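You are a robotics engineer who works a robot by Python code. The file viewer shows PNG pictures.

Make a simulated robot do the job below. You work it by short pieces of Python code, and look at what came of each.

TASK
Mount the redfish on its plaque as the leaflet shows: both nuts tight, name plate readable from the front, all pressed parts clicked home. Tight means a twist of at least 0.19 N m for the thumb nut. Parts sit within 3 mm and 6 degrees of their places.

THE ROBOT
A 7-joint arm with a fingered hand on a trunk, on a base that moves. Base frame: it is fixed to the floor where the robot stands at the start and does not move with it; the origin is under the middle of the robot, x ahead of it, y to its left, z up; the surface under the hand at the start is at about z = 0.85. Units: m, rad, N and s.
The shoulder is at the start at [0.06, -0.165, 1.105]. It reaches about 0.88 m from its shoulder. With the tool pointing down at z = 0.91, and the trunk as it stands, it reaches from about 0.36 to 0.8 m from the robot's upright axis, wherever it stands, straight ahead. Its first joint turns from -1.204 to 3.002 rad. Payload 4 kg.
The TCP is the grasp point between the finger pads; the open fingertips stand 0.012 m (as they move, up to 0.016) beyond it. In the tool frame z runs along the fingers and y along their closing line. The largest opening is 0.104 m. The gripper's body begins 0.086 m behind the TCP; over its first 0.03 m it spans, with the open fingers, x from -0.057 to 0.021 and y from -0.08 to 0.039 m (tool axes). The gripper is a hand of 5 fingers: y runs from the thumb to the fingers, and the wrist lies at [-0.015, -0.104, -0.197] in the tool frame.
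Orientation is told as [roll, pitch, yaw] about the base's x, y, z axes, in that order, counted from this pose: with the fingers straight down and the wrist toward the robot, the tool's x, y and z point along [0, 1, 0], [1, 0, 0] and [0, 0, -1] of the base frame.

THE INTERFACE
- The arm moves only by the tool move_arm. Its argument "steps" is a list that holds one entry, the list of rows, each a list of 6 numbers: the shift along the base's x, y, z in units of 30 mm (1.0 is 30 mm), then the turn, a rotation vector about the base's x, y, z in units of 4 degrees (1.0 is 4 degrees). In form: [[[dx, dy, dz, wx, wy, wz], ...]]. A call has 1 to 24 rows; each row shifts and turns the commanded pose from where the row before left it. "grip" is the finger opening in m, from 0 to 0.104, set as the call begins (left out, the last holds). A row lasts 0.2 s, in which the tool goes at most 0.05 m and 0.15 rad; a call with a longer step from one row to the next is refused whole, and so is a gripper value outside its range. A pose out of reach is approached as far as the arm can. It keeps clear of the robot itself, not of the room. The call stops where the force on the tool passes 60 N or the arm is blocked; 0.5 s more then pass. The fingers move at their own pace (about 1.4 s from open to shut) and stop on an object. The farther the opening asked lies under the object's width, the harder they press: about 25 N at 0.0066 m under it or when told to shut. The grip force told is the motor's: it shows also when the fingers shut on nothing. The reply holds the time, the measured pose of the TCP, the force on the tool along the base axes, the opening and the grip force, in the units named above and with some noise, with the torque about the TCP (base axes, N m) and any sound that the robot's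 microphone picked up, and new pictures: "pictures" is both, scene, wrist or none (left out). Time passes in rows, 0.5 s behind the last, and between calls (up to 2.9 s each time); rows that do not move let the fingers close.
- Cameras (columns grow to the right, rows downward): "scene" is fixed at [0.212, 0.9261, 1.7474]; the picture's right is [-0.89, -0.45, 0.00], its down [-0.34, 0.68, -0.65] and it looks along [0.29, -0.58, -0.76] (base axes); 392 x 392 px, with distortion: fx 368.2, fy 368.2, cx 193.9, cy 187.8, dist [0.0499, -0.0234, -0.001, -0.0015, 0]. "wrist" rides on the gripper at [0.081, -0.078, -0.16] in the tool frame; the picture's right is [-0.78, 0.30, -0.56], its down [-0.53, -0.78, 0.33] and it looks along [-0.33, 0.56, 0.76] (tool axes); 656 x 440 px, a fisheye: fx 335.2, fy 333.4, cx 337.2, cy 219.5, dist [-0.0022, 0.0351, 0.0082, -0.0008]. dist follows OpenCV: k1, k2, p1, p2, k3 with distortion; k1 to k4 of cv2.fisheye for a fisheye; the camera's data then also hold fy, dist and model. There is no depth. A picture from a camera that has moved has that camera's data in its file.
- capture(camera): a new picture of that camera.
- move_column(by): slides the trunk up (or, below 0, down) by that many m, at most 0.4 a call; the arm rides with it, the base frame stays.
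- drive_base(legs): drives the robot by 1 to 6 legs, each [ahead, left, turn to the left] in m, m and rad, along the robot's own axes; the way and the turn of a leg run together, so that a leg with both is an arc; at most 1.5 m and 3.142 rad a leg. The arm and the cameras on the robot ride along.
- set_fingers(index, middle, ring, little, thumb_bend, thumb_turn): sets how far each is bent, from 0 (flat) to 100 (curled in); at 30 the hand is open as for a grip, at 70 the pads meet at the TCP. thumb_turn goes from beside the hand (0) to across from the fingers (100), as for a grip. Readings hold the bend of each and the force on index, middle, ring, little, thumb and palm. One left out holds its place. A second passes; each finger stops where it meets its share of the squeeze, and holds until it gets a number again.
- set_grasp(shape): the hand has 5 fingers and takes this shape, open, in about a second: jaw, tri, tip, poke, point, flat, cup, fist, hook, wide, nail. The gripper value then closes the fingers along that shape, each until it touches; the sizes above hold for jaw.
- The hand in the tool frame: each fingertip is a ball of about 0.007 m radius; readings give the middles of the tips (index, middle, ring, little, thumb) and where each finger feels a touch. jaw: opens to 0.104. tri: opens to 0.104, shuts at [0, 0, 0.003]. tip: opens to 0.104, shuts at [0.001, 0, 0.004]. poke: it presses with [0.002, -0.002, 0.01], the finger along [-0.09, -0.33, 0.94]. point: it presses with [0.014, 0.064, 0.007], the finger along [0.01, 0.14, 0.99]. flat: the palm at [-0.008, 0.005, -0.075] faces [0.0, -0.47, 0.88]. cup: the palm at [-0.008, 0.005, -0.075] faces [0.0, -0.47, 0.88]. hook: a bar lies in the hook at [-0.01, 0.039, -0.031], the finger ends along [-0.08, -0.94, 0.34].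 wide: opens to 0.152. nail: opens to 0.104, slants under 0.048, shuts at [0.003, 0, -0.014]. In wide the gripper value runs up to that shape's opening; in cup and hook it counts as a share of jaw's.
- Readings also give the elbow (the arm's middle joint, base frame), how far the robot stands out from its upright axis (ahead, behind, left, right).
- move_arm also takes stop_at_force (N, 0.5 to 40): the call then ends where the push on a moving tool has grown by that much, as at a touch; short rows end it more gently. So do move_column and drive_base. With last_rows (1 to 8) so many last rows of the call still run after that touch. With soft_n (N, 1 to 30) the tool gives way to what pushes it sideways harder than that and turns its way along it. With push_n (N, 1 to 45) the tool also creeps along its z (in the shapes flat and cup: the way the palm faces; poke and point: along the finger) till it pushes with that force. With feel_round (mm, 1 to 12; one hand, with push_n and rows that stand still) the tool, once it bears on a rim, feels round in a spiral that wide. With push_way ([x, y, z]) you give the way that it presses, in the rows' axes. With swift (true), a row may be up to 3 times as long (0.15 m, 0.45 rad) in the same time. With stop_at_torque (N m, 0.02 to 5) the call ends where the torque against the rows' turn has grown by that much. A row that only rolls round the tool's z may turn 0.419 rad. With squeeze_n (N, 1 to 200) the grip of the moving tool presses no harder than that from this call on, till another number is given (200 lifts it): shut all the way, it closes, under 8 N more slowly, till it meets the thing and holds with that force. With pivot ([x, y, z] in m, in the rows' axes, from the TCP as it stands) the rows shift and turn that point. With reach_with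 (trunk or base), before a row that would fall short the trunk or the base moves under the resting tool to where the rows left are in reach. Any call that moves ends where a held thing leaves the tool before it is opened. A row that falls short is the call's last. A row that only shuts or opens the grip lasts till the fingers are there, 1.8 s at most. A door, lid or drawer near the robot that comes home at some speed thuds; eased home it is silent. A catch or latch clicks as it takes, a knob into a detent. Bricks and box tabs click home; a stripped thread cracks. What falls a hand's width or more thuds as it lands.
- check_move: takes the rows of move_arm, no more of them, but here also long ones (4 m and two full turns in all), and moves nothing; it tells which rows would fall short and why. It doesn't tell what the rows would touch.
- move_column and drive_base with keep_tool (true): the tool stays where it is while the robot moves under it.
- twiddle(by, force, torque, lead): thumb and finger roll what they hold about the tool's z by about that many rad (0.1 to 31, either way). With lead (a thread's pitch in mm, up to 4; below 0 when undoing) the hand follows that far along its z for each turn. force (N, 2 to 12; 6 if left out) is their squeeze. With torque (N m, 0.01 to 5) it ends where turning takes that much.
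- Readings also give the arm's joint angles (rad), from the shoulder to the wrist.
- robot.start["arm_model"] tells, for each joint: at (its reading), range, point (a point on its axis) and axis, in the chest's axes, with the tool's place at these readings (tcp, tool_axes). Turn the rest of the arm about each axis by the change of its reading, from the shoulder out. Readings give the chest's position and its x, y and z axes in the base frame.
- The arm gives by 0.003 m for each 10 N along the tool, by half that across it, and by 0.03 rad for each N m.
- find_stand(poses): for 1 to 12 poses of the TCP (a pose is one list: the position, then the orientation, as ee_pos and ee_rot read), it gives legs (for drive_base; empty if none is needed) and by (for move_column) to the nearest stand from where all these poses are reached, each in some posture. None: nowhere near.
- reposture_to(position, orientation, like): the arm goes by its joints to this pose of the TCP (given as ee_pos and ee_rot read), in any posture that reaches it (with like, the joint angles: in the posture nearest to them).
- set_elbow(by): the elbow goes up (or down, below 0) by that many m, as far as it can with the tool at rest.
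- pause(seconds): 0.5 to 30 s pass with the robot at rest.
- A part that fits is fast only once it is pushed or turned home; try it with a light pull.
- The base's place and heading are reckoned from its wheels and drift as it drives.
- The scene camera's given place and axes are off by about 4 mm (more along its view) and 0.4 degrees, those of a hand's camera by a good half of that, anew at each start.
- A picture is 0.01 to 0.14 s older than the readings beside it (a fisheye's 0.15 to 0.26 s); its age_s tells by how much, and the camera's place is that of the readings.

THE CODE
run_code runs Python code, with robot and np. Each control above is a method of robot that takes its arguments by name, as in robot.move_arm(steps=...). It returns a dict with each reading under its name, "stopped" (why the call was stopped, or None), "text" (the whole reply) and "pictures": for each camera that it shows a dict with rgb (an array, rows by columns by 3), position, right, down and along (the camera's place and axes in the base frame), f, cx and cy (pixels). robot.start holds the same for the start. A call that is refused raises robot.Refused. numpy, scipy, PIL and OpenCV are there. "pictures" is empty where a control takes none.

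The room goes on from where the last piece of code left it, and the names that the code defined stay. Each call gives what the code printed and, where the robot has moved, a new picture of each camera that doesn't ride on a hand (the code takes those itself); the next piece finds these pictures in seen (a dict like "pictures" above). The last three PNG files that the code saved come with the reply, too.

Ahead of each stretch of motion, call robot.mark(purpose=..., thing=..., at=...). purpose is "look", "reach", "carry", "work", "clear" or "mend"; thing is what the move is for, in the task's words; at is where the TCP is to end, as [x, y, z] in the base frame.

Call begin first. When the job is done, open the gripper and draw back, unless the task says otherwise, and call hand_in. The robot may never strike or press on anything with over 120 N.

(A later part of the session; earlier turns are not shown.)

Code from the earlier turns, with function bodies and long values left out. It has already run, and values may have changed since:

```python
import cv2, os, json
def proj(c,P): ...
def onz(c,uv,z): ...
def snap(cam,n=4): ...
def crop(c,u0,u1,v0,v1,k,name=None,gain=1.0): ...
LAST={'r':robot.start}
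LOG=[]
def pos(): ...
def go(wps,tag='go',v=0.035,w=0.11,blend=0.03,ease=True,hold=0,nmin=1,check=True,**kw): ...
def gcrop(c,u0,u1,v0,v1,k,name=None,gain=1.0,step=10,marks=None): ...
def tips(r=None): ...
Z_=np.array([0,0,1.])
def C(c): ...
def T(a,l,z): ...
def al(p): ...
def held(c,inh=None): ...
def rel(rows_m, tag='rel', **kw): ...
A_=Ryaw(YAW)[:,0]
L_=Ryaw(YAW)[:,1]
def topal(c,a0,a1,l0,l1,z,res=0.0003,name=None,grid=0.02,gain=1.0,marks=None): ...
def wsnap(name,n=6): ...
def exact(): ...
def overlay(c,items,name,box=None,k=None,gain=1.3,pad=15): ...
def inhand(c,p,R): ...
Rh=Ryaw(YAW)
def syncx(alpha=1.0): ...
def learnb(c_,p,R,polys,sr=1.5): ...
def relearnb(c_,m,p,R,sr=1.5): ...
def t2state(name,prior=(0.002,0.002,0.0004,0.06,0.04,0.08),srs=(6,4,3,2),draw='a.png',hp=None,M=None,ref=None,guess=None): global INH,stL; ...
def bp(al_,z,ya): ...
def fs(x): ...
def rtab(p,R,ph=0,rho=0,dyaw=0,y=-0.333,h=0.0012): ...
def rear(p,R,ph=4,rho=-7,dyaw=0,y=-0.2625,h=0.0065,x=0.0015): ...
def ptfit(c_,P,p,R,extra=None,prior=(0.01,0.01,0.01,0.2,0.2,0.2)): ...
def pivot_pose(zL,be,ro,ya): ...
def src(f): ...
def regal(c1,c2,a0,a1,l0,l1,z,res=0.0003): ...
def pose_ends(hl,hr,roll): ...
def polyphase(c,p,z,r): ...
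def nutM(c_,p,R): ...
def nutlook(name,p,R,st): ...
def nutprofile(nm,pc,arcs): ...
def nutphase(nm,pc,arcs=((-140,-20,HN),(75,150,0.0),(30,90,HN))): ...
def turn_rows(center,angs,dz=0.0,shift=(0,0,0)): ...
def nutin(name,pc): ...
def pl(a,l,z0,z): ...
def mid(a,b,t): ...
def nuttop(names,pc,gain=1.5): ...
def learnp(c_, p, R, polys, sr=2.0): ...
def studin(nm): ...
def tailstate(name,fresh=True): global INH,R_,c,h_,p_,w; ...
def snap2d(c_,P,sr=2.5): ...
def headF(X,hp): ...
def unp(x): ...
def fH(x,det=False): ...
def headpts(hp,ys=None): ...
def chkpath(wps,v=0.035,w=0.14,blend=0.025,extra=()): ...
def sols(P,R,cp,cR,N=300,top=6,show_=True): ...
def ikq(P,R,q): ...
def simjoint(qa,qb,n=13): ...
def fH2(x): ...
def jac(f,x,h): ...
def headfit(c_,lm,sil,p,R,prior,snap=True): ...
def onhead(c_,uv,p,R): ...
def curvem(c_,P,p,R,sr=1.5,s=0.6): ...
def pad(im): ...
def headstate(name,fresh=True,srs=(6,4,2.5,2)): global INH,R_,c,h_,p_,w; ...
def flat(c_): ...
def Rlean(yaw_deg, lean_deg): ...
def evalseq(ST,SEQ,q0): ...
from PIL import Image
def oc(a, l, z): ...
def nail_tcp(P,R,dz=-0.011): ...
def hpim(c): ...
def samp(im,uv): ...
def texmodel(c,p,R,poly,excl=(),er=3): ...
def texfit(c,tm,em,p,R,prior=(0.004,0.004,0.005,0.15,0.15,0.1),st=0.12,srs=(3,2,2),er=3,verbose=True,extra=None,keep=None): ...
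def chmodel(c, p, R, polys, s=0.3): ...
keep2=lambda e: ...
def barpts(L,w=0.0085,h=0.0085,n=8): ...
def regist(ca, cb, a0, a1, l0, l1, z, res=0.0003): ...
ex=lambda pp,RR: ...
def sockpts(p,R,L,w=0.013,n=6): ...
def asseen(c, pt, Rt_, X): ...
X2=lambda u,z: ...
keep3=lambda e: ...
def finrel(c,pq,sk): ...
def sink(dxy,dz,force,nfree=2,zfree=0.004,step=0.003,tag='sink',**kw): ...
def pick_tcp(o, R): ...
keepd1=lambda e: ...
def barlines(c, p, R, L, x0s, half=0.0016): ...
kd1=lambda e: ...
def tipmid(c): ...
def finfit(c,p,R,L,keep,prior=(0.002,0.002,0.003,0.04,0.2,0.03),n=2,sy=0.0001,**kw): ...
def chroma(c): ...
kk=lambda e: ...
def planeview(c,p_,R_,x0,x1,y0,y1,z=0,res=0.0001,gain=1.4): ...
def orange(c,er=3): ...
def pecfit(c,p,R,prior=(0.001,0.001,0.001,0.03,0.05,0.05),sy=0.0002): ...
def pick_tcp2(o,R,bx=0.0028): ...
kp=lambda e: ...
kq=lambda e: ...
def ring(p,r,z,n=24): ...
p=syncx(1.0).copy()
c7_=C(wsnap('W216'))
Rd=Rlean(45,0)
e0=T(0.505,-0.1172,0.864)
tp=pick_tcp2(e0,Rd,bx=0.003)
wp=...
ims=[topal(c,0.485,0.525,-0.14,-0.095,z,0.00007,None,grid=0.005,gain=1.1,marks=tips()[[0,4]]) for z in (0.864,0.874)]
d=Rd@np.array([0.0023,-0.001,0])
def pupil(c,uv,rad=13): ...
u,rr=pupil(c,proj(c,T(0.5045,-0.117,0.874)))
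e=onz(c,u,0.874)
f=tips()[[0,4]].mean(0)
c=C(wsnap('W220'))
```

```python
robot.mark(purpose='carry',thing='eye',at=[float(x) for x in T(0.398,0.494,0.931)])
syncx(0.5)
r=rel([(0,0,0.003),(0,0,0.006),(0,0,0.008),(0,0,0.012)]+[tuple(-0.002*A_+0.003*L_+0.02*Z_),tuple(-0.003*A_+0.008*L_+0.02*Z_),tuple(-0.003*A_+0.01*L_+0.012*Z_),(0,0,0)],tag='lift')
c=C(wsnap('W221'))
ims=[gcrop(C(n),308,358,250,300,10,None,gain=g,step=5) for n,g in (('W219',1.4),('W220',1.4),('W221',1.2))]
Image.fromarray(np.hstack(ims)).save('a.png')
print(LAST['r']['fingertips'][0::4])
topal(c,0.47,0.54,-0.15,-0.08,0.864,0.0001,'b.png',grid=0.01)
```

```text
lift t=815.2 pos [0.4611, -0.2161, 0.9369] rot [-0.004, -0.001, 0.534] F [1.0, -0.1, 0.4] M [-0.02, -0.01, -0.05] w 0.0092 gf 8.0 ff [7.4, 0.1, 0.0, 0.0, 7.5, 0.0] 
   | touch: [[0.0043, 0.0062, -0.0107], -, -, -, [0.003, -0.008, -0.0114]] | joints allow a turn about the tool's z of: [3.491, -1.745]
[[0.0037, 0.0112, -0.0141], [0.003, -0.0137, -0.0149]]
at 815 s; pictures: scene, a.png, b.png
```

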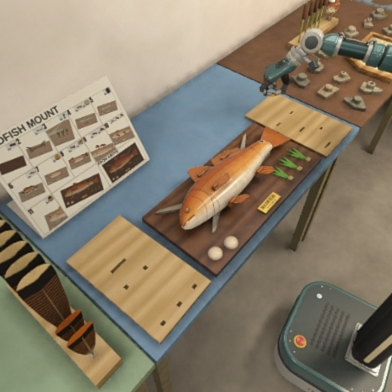

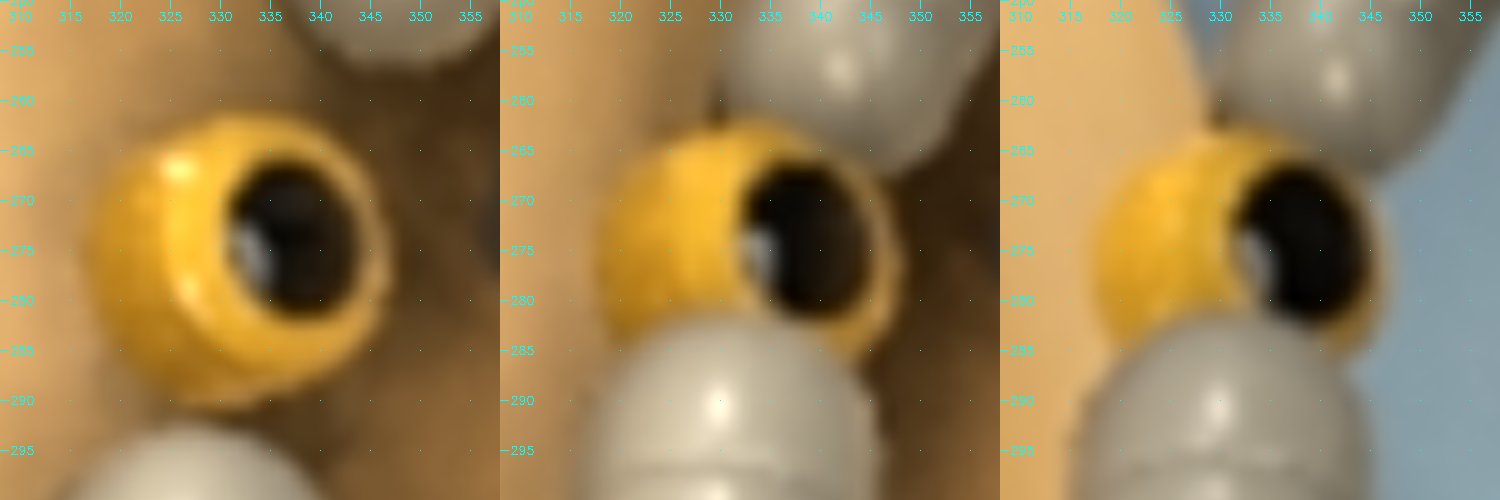

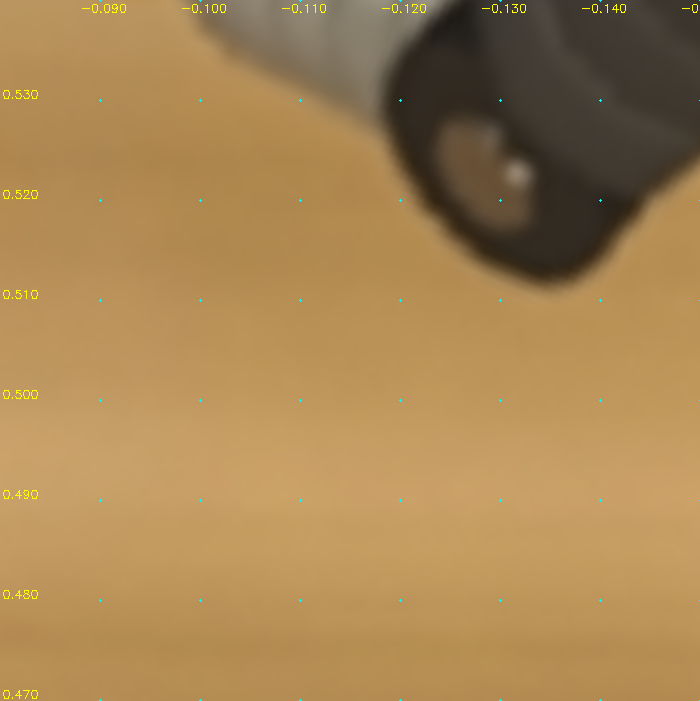

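```python
c0_=C('W220'); u0,_=pupil(c0_,(338,274),rad=11); e=onz(c0_,u0,0.8737); c=C('W221'); u1,_=pupil(c,(338,274),rad=11); print(u0,u1,al(e))
u0=np.array([338.6,274.0]); u1=np.array([337.7,274.5]); e=onz(c0_,u0,0.8737)
ih=inhand(c0_,e,Rh); pe,_=held(c,ih); e1=onz(c,u1,pe[2]-0.0008); INH=inhand(c,e1-[0,0,0.0097],Rh@np.eye(3)); print(INH[0]*1e3)
Re=Rlean(45,0); pad=T(0.3957,0.4957,0.937)
pt=pad+[0,0,0.022]-Re@INH[0]; print(al(pt))
syncx(0.5)
wp=[(T(0.48,0.05,0.985),Re),(T(0.41,0.44,0.99),Re),(pt+[0,0,0.02],Re),(pt+[0,0,0.002],Re)]
print(chkpath(wp,v=0.038))
go(wp,tag='carry eye',v=0.038,w=0.08,hold=2,blend=0.025)
c=C(wsnap('W222'))
overlay(c,[ring(pad,0.009,0),ring(pad,0.003,0.005,12),ring(held(c)[0],0.0075,0)],'a.png',box=(270,380,225,330))
ims=[topal(c,0.375,0.42,0.472,0.518,z,0.00007,None,grid=0.005,gain=1.1) for z in (0.937,0.942)]
Image.fromarray(np.hstack(ims)).save('b.png'); print(al(held(c)[0]))
```

```text
[340.388  274.4486] [340.5582 274.9239] [ 0.5068 -0.1169  0.8737]
[ 4.8075 -0.6859 -3.9663]
[0.3996 0.4928 0.955 ]
(18, 'every row is in reach')
carry eye t=819.8 pos [0.5096, 0.3757, 0.9561] rot [-0.002, -0.001, 0.534] F [0.3, -0.5, 0.4] M [-0.01, 0.0, -0.01] w 0.0092 gf 8.4 ff [7.0, 0.1, 0.0, 0.0, 7.2, 0.0] 
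   | mean force: [-0.06, 0.28, 0.06] | touch: [[0.0047, 0.006, -0.011], -, -, -, [0.0019, -0.0082, -0.0121]] | joints allow a turn about the tool's z of: [1.222, -1.396]
   err [ 0.2 -2.5 -0.9] [-0.07 -0.11 -0.03]
[0.3981 0.4913 0.9613]
at 820 s; pictures: scene, a.png, b.png
```

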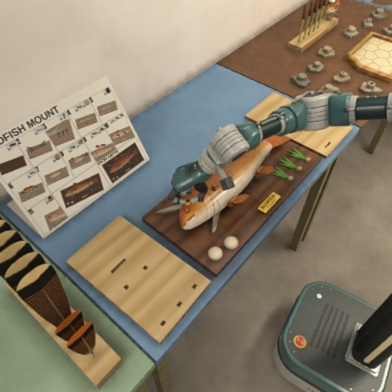

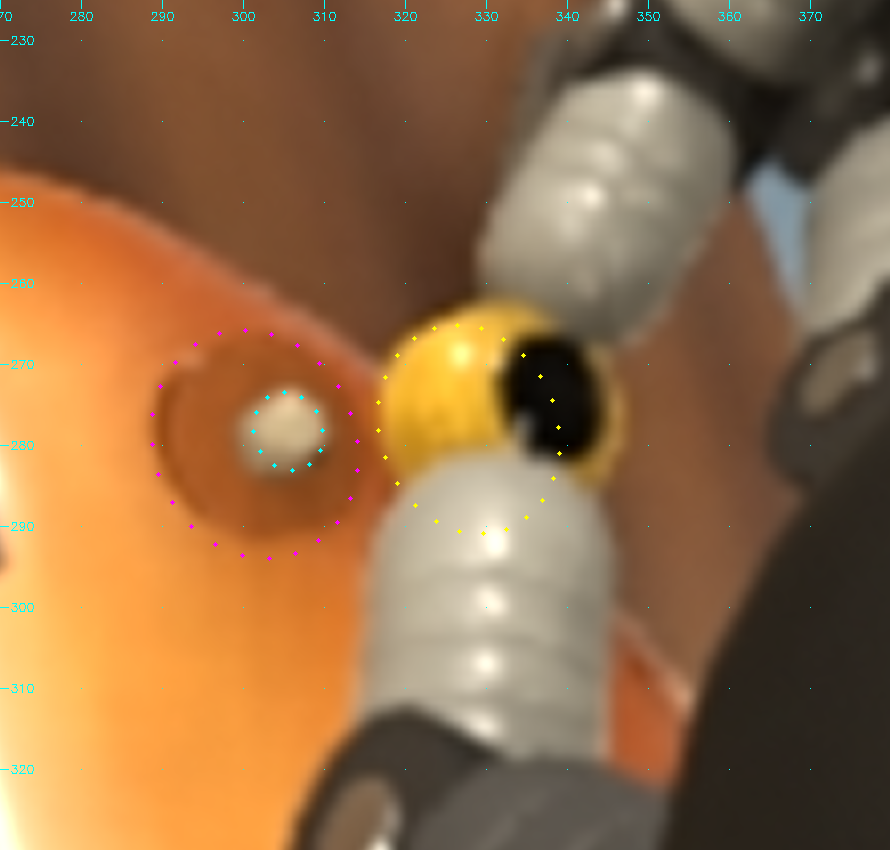

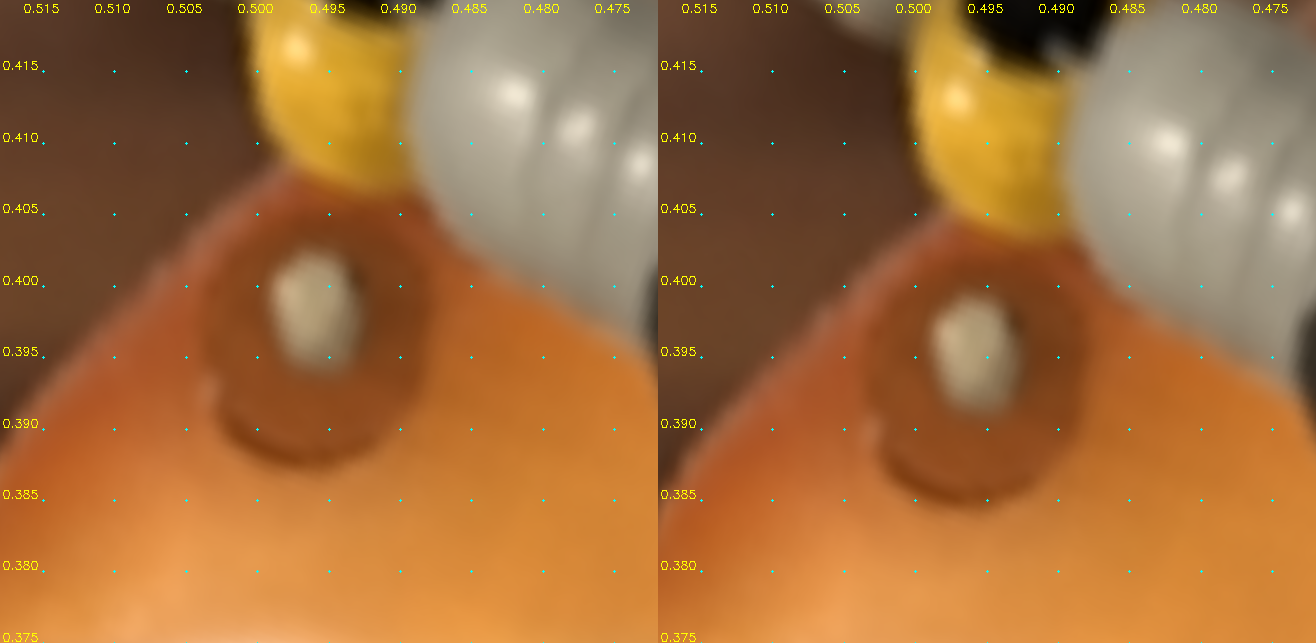

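```python
c=C('W222'); INH=inhand(c,T(0.3978,0.4917,0.9613),Rh)
pad=T(0.3967,0.4958,0.937); d=pad+[0,0,0.0105]-held(c)[0]; print(al(d))
r=rel([tuple(d*0.4),tuple(d*0.4),tuple(d*0.2),(0,0,0),(0,0,0)],tag='align')
c4=C(wsnap('W223'))
overlay(c4,[ring(pad,0.008,0),ring(pad,0.003,0.005,12),ring(held(c4)[0],0.0075,0)],'a.png',box=(280,370,235,320))
ims=[topal(c_,0.375,0.42,0.472,0.518,0.937,0.00007,None,grid=0.005,gain=1.2) for c_ in (c,c4)]
Image.fromarray(np.hstack(ims)).save('b.png'); print(al(held(c4)[0]),al(np.array(c4['position'])))
for bx in ((0.355,0.385,0.485,0.535,0.928),(0.24,0.30,0.44,0.55,0.878)): print(regist(c,c4,*bx,res=0.0002))
```

```text
[-0.0011  0.0041 -0.0138]
align t=820.9 pos [0.51, 0.3804, 0.9419] rot [-0.002, -0.001, 0.534] F [0.5, 0.0, 0.3] M [0.02, 0.02, -0.02] w 0.0092 gf 7.8 ff [7.0, 0.0, 0.1, 0.0, 7.1, 0.0] 
   | mean force: [-0.04, 0.03, -0.53] | touch: [[0.0042, 0.0051, -0.011], -, -, -, [0.0012, -0.0079, -0.0111]] | joints allow a turn about the tool's z of: [1.222, -1.396]
[0.3966 0.4966 0.9474] [0.2885 0.4961 1.1038]
(array([0.    , 0.0012]), 0.9287315607070923)
(array([0.0001, 0.0009]), 0.8782844543457031)
at 821 s; pictures: scene, a.png, b.png
```

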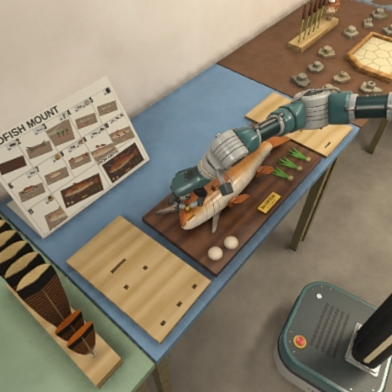

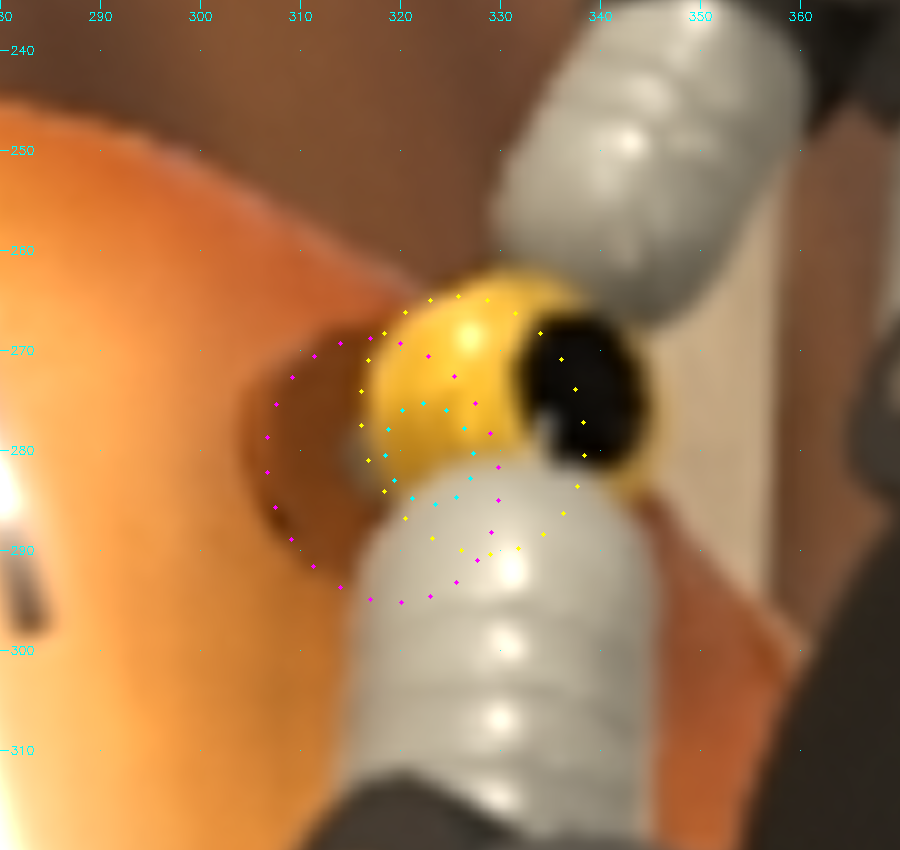

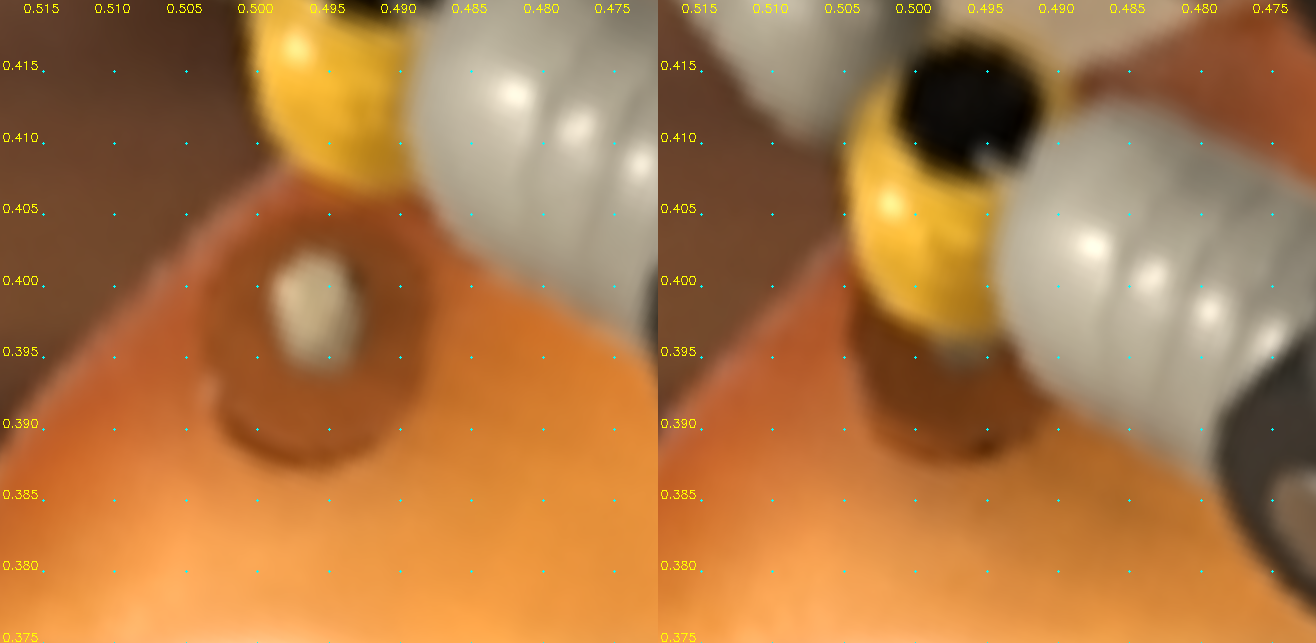

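```python
robot.mark(purpose='work',thing='eye',at=[float(x) for x in T(0.4,0.494,0.931)])
r=sink((0.0002,0.0002),0.017,8,nfree=1,zfree=0.002,step=0.0025)
c5=C(wsnap('W224'))
overlay(c5,[ring(pad+T(0,0.001,0),0.008,0),ring(held(c5)[0],0.0075,0)],'a.png',box=(280,370,235,320))
print(al(held(c5)[0]))
for bx in ((0.355,0.385,0.485,0.535,0.928),(0.24,0.30,0.44,0.55,0.878)): print(regist(c4,c5,*bx,res=0.0002))
```

```text
sink t=823.1 pos [0.5102, 0.381, 0.9297] rot [-0.002, -0.001, 0.534] F [1.3, -0.3, 1.9] M [-0.04, 0.01, -0.02] w 0.0097 gf 8.0 ff [8.5, 0.0, 0.0, 0.0, 8.7, 0.0] STOP:stopped in row 7: the force on the tool changed by as much as was asked; the commanded pose now lies on the row's line, as far along as the tool got
   | touch: [[0.0021, 0.0065, -0.0094], -, -, -, [0.0006, -0.0088, -0.0118]] | joints allow a turn about the tool's z of: [1.222, -1.396] | heard: snap | stopped in row 7: the force on the tool changed by as much as was asked; the commanded pose now lies on the row's line, as far along as the tool got
[0.3969 0.4974 0.9358]
(array([-0.0008,  0.0001]), 0.9626086354255676)
(array([-0.0003,  0.0001]), 0.573348343372345)
at 823 s; pictures: scene, a.png
```

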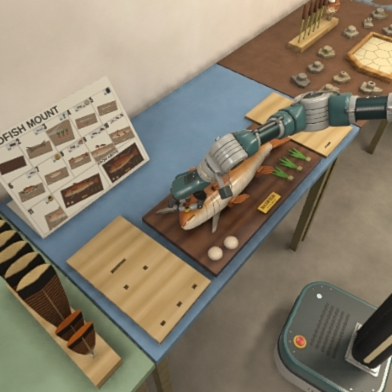

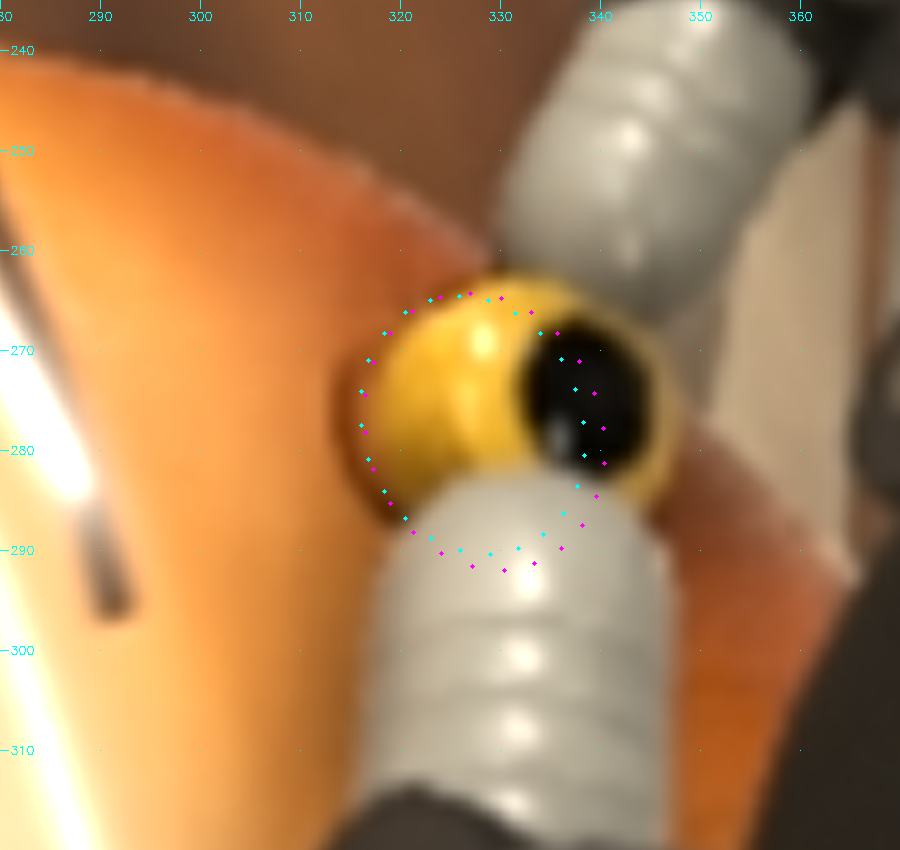

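```python
r=rel([(0,0,0.0012)]*5,tag='pull',stop_at_force=3.5)
c6=C(wsnap('W225'))
ims=[gcrop(c_,295,365,240,310,9,None,gain=1.2) for c_ in (c5,c6)]
Image.fromarray(np.hstack(ims)).save('a.png')
```

```text
pull t=824.3 pos [0.5097, 0.3805, 0.9312] rot [-0.002, -0.001, 0.534] F [2.2, 0.7, 1.2] M [0.03, 0.02, -0.04] w 0.0095 gf 8.2 ff [8.2, 0.0, 0.0, 0.0, 5.8, 0.0] STOP:stopped in row 3: the force on the tool changed by as much as was asked; the commanded pose now lies on the row's line, as far along as the tool got
   | touch: [[0.0019, 0.0055, -0.0103], -, -, -, [0.0019, -0.0079, -0.0129]] | joints allow a turn about the tool's z of: [1.222, -1.396] | stopped in row 3: the force on the tool changed by as much as was asked; the commanded pose now lies on the row's line, as far along as the tool got
at 824 s; pictures: scene, a.png
```

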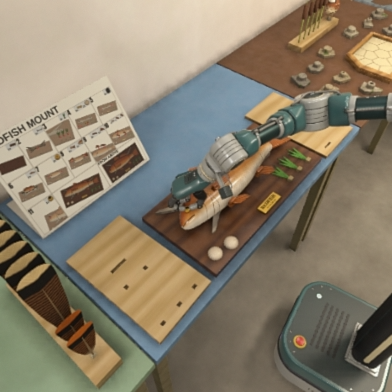

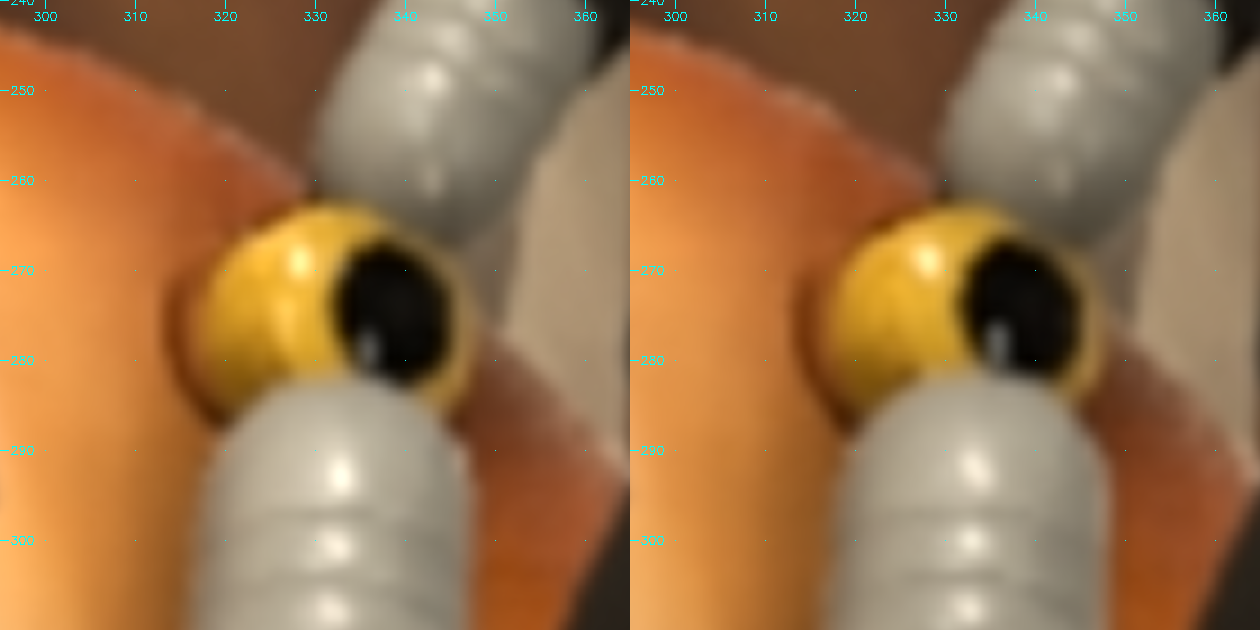

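```python
fin=T(0.385,0.33,1.08)
robot.mark(purpose='clear',thing='eye',at=[float(x) for x in fin])
r=rel([(0,0,0)]*2,tag='open',grip=0.028); p=syncx(1.0).copy()
go([(p+[0,0,0.04],None)],tag='rise',v=0.018,ease=False)
c=C(wsnap('W226'))
wp=[(p+T(0,-0.03,0.085),None),(fin,None)]
print(chkpath(wp))
go(wp,tag='back',v=0.035,hold=2,grip=0.104)
c2_=C(wsnap('W227',n=10))
Image.fromarray(np.clip(c['rgb'],0,255).astype(np.uint8)).resize((1312,880),Image.LANCZOS).save('a.png')
Image.fromarray(np.clip(c2_['rgb'],0,255).astype(np.uint8)).resize((1312,880),Image.LANCZOS).save('b.png')
s=snap('scene',10); gcrop(s,130,370,80,290,5,'c.png',step=50)
```

```text
open t=826.0 pos [0.5091, 0.3826, 0.9328] rot [-0.002, 0.001, 0.534] F [-0.4, -0.2, 0.5] M [0.01, 0.01, -0.01] w 0.032 gf 0.1 ff [0.0, 0.0, 0.0, 0.0, 1.0, 0.0] 
   | mean force: [1.02, 0.27, 1.28] | touch: [-, -, -, -, [-0.002, -0.0274, -0.0075]] | joints allow a turn about the tool's z of: [1.222, -1.396]
rise t=827.2 pos [0.5095, 0.3827, 0.971] rot [-0.004, -0.001, 0.534] F [-0.2, 0.2, 0.0] M [0.0, -0.01, 0.0] w 0.0283 gf 0.2 ff [0.0, 0.0, 0.1, 0.1, 0.0, 0.0] 
   | joints allow a turn about the tool's z of: [1.222, -1.396]
   err [ 1.3  0.5 -1.6] [-0.05 -0.22 -0.06]
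(8, 'every row is in reach')
back t=829.2 pos [0.4544, 0.2225, 1.078] rot [-0.002, -0.002, 0.536] F [-0.4, -0.2, 0.5] M [0.04, 0.02, 0.01] w 0.0969 gf 0.0 ff [0.0, 0.0, 0.0, 0.1, 0.1, 0.0] 
   | mean force: [-0.41, -0.2, -0.29] | joints allow a turn about the tool's z of: [2.618, -3.142]
   err [-0.5 -1.6 -2. ] [ 0.08 -0.21  0.06]
at 832 s; pictures: scene, a.png, b.png, c.png
```

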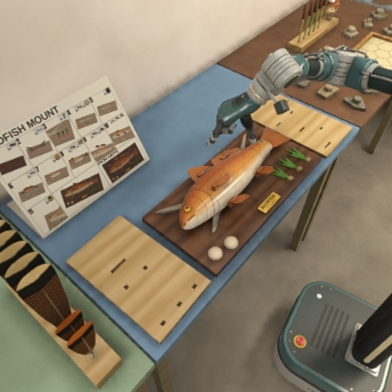

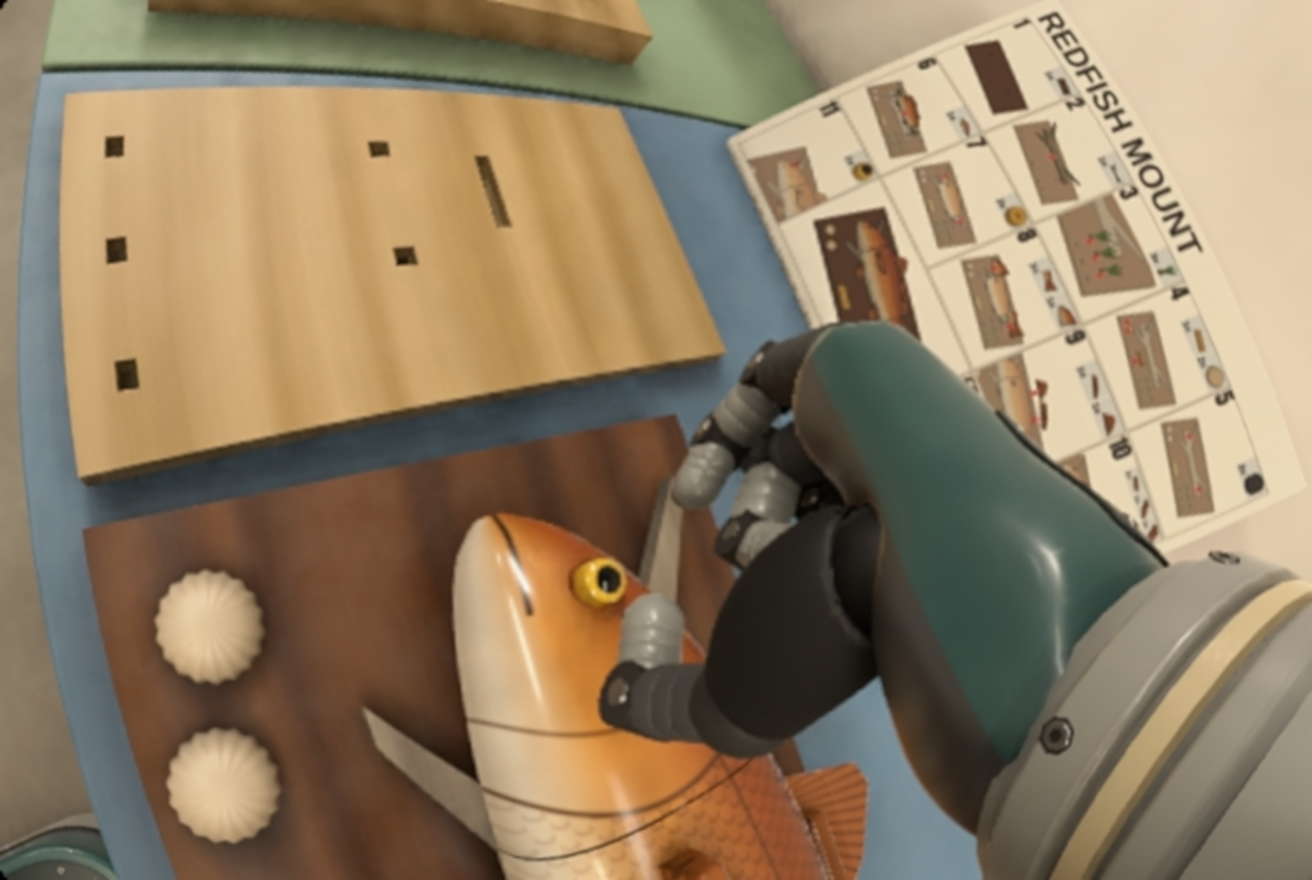

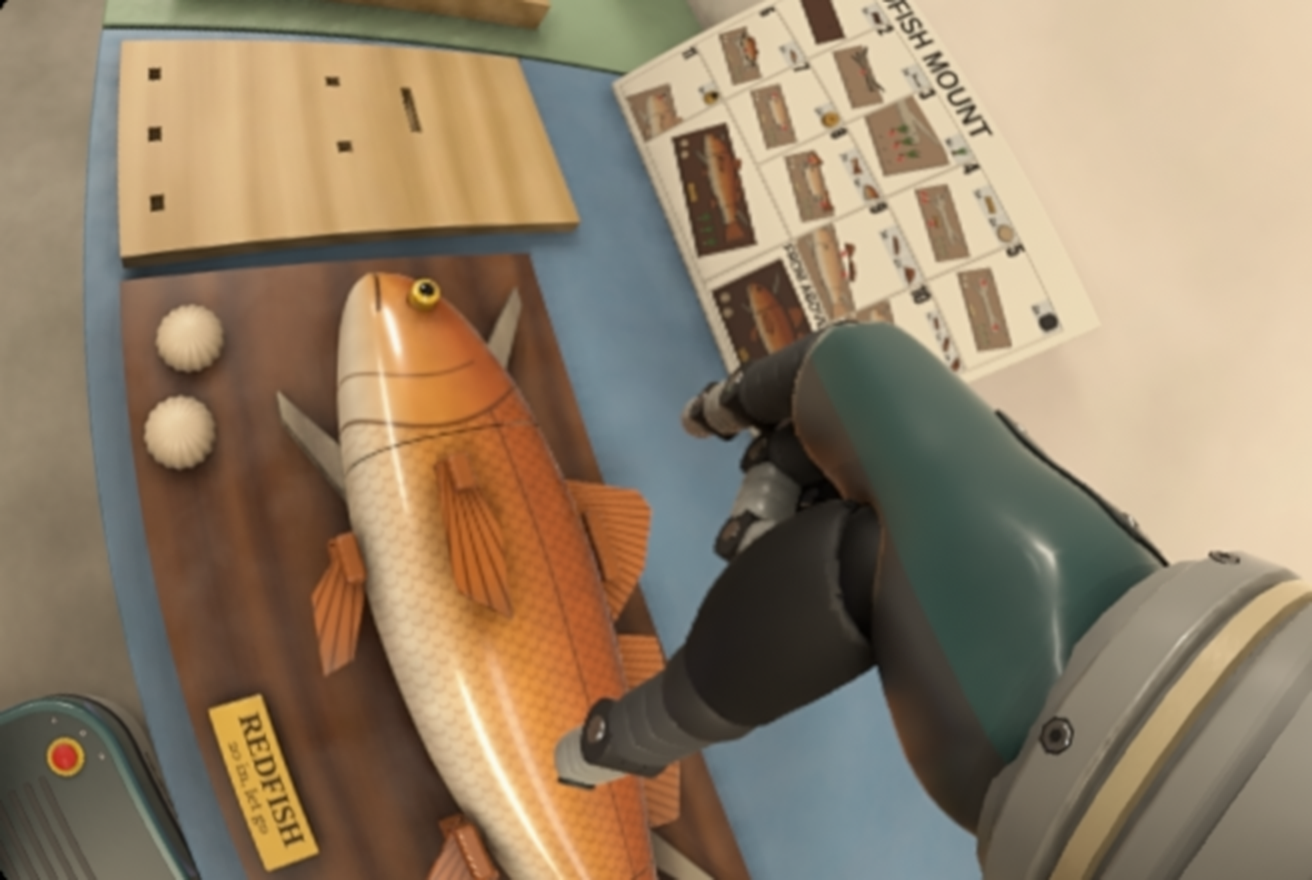

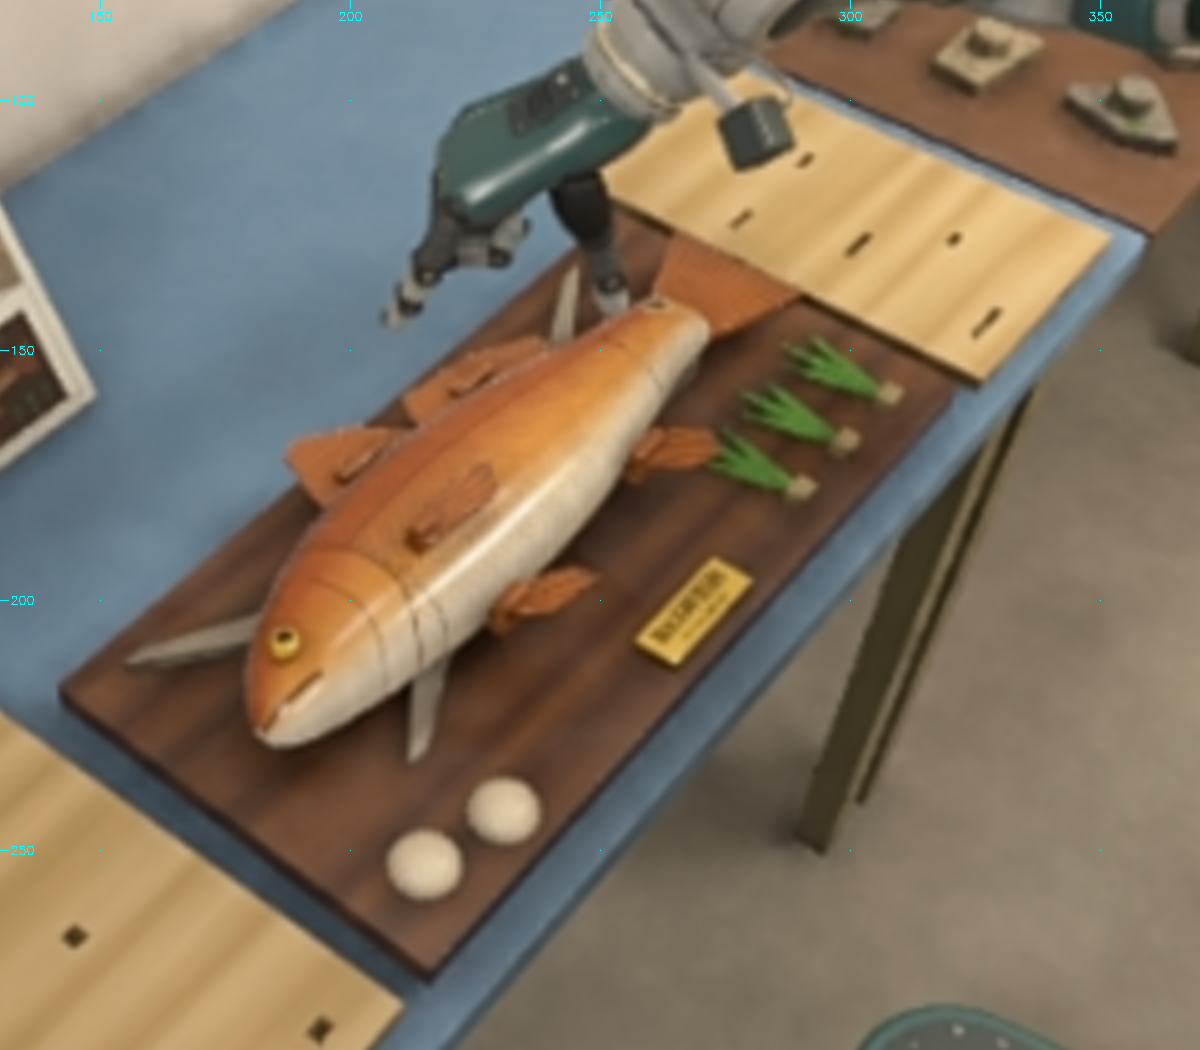

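```python
c=C('W227')
ims=[topal(C(n),0.35,0.41,0.31,0.43,0.956,0.00012,None,grid=0.005,gain=1.2) for n in ('W198','W227')]
Image.fromarray(np.vstack(ims)).save('a.png')
# pectoral tip and corner, triangulated from the picture just after seating and the last one
for n,u in (('W198',T(0.3863,0.3248,0.956)),('W227',onz(c,(255,307),0.956))): print(n,al(u))
top=topal(c,0.22,0.53,0.16,0.58,0.911,0.0004,None,grid=0)
Image.fromarray(top).save('b.png')
l_=crop(C('W174'),305,430,45,170,7); Image.fromarray(l_).rotate(42,Image.BICUBIC).save('c.png')
for tag,r in LOG:
    t=r.get('text','')
    if 'heard' in t: print(r['t'],tag,[x for x in t.split('\n') if 'heard' in x],al(np.array(r['ee_pos'])).round(3))
```

```text
W198 [0.3863 0.3248 0.956 ]
W227 [0.3855 0.3257 0.956 ]
95.5 press ['heard: snap'] [0.259 0.062 0.892]
120.9 insert ['heard: snap'] [0.257 0.103 0.882]
139.8 insert ['heard: snap'] [0.257 0.159 0.883]
176.8 press ['heard: snap'] [0.258 0.28  0.871]
194.4 insert ['heard: snap'] [0.26  0.467 0.862]
211.9 insert ['heard: snap'] [0.273 0.524 0.864]
654.6 press ['heard: snap'] [0.396 0.145 0.912]
687.0 press ['heard: snap'] [0.393 0.462 0.916]
712.3 sink ['heard: snap'] [0.452 0.246 0.914]
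730.9 sink ['heard: snap'] [0.466 0.346 0.912]
754.0 sink ['heard: snap'] [0.383 0.395 0.951]
776.7 sink ['heard: snap'] [0.335 0.374 0.911]
798.0 sink ['heard: snap'] [0.343 0.221 0.909]
823.1 sink ['heard: snap'] [0.4   0.496 0.93 ]
at 832 s; pictures: a.png, b.png, c.png
```

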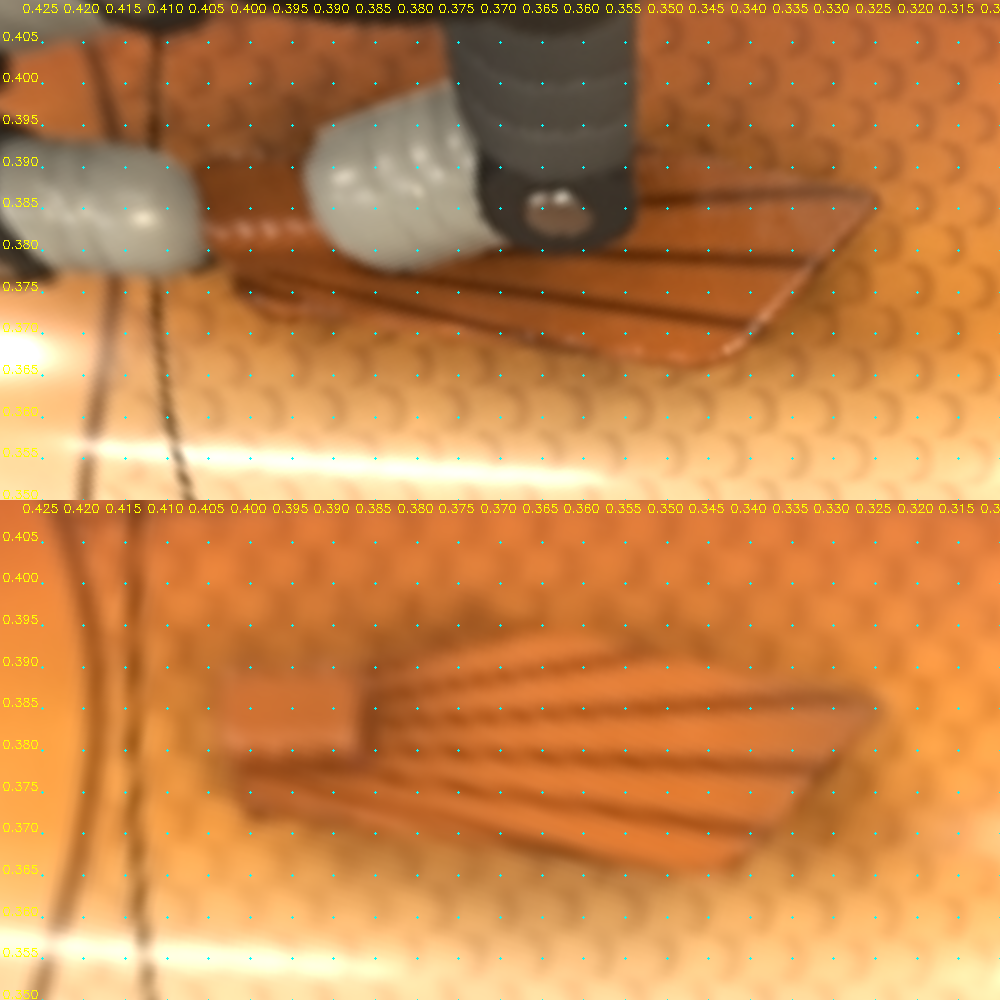

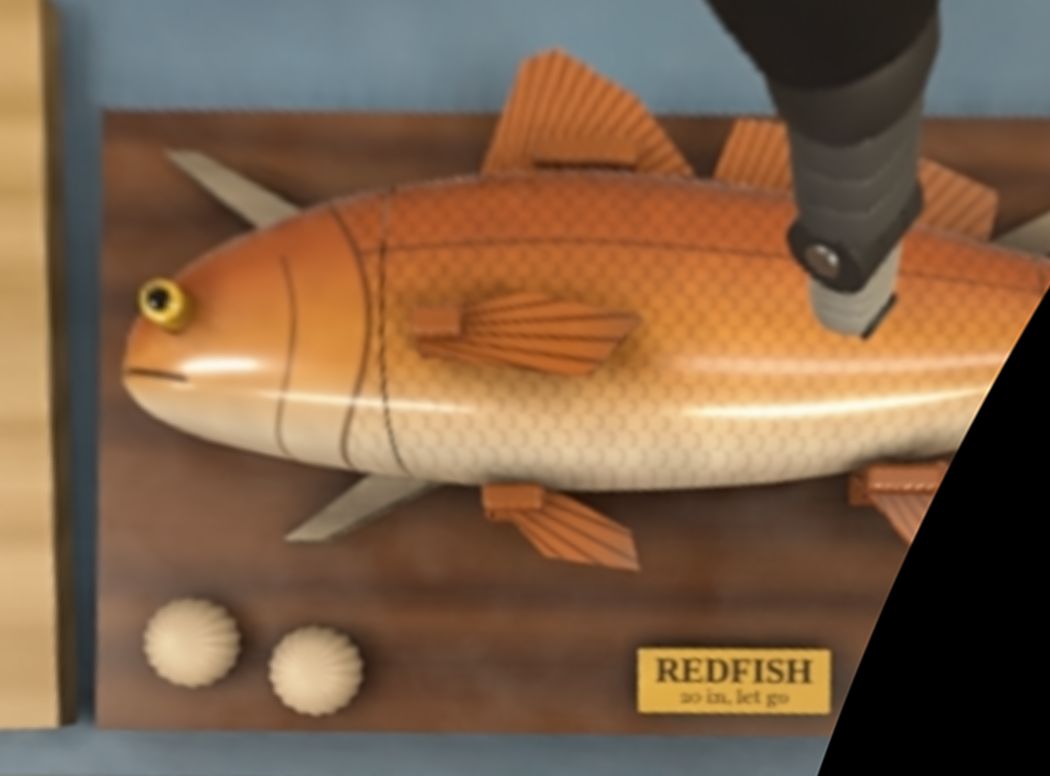

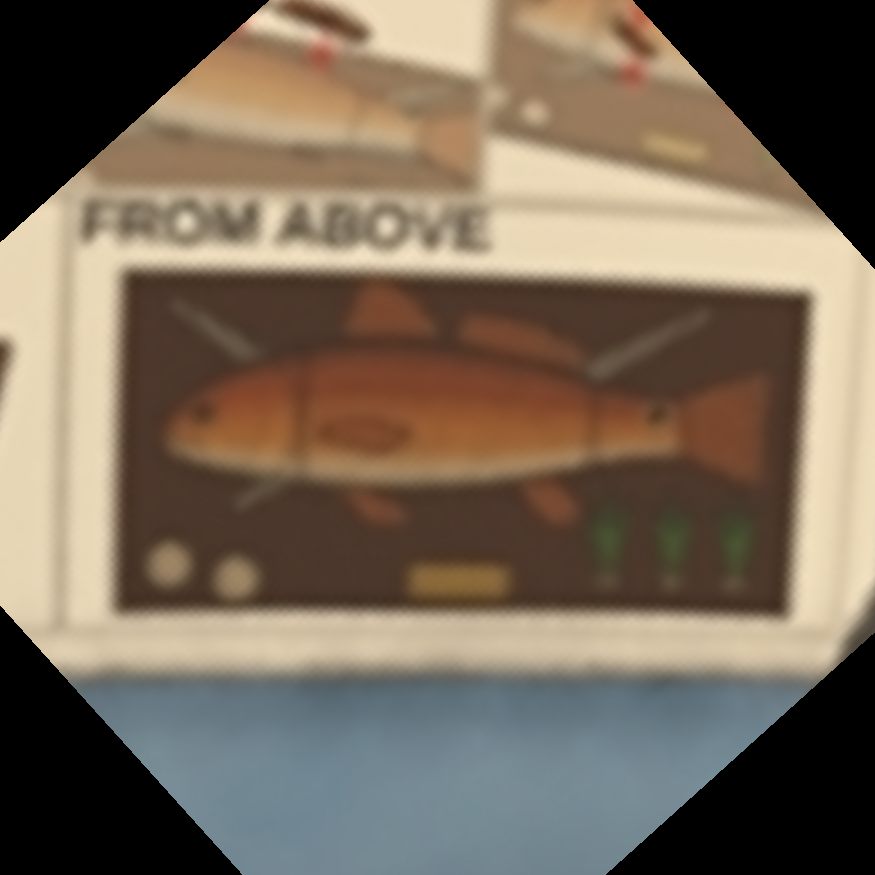

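Request:
hand_in()

```text
Handed in.
```

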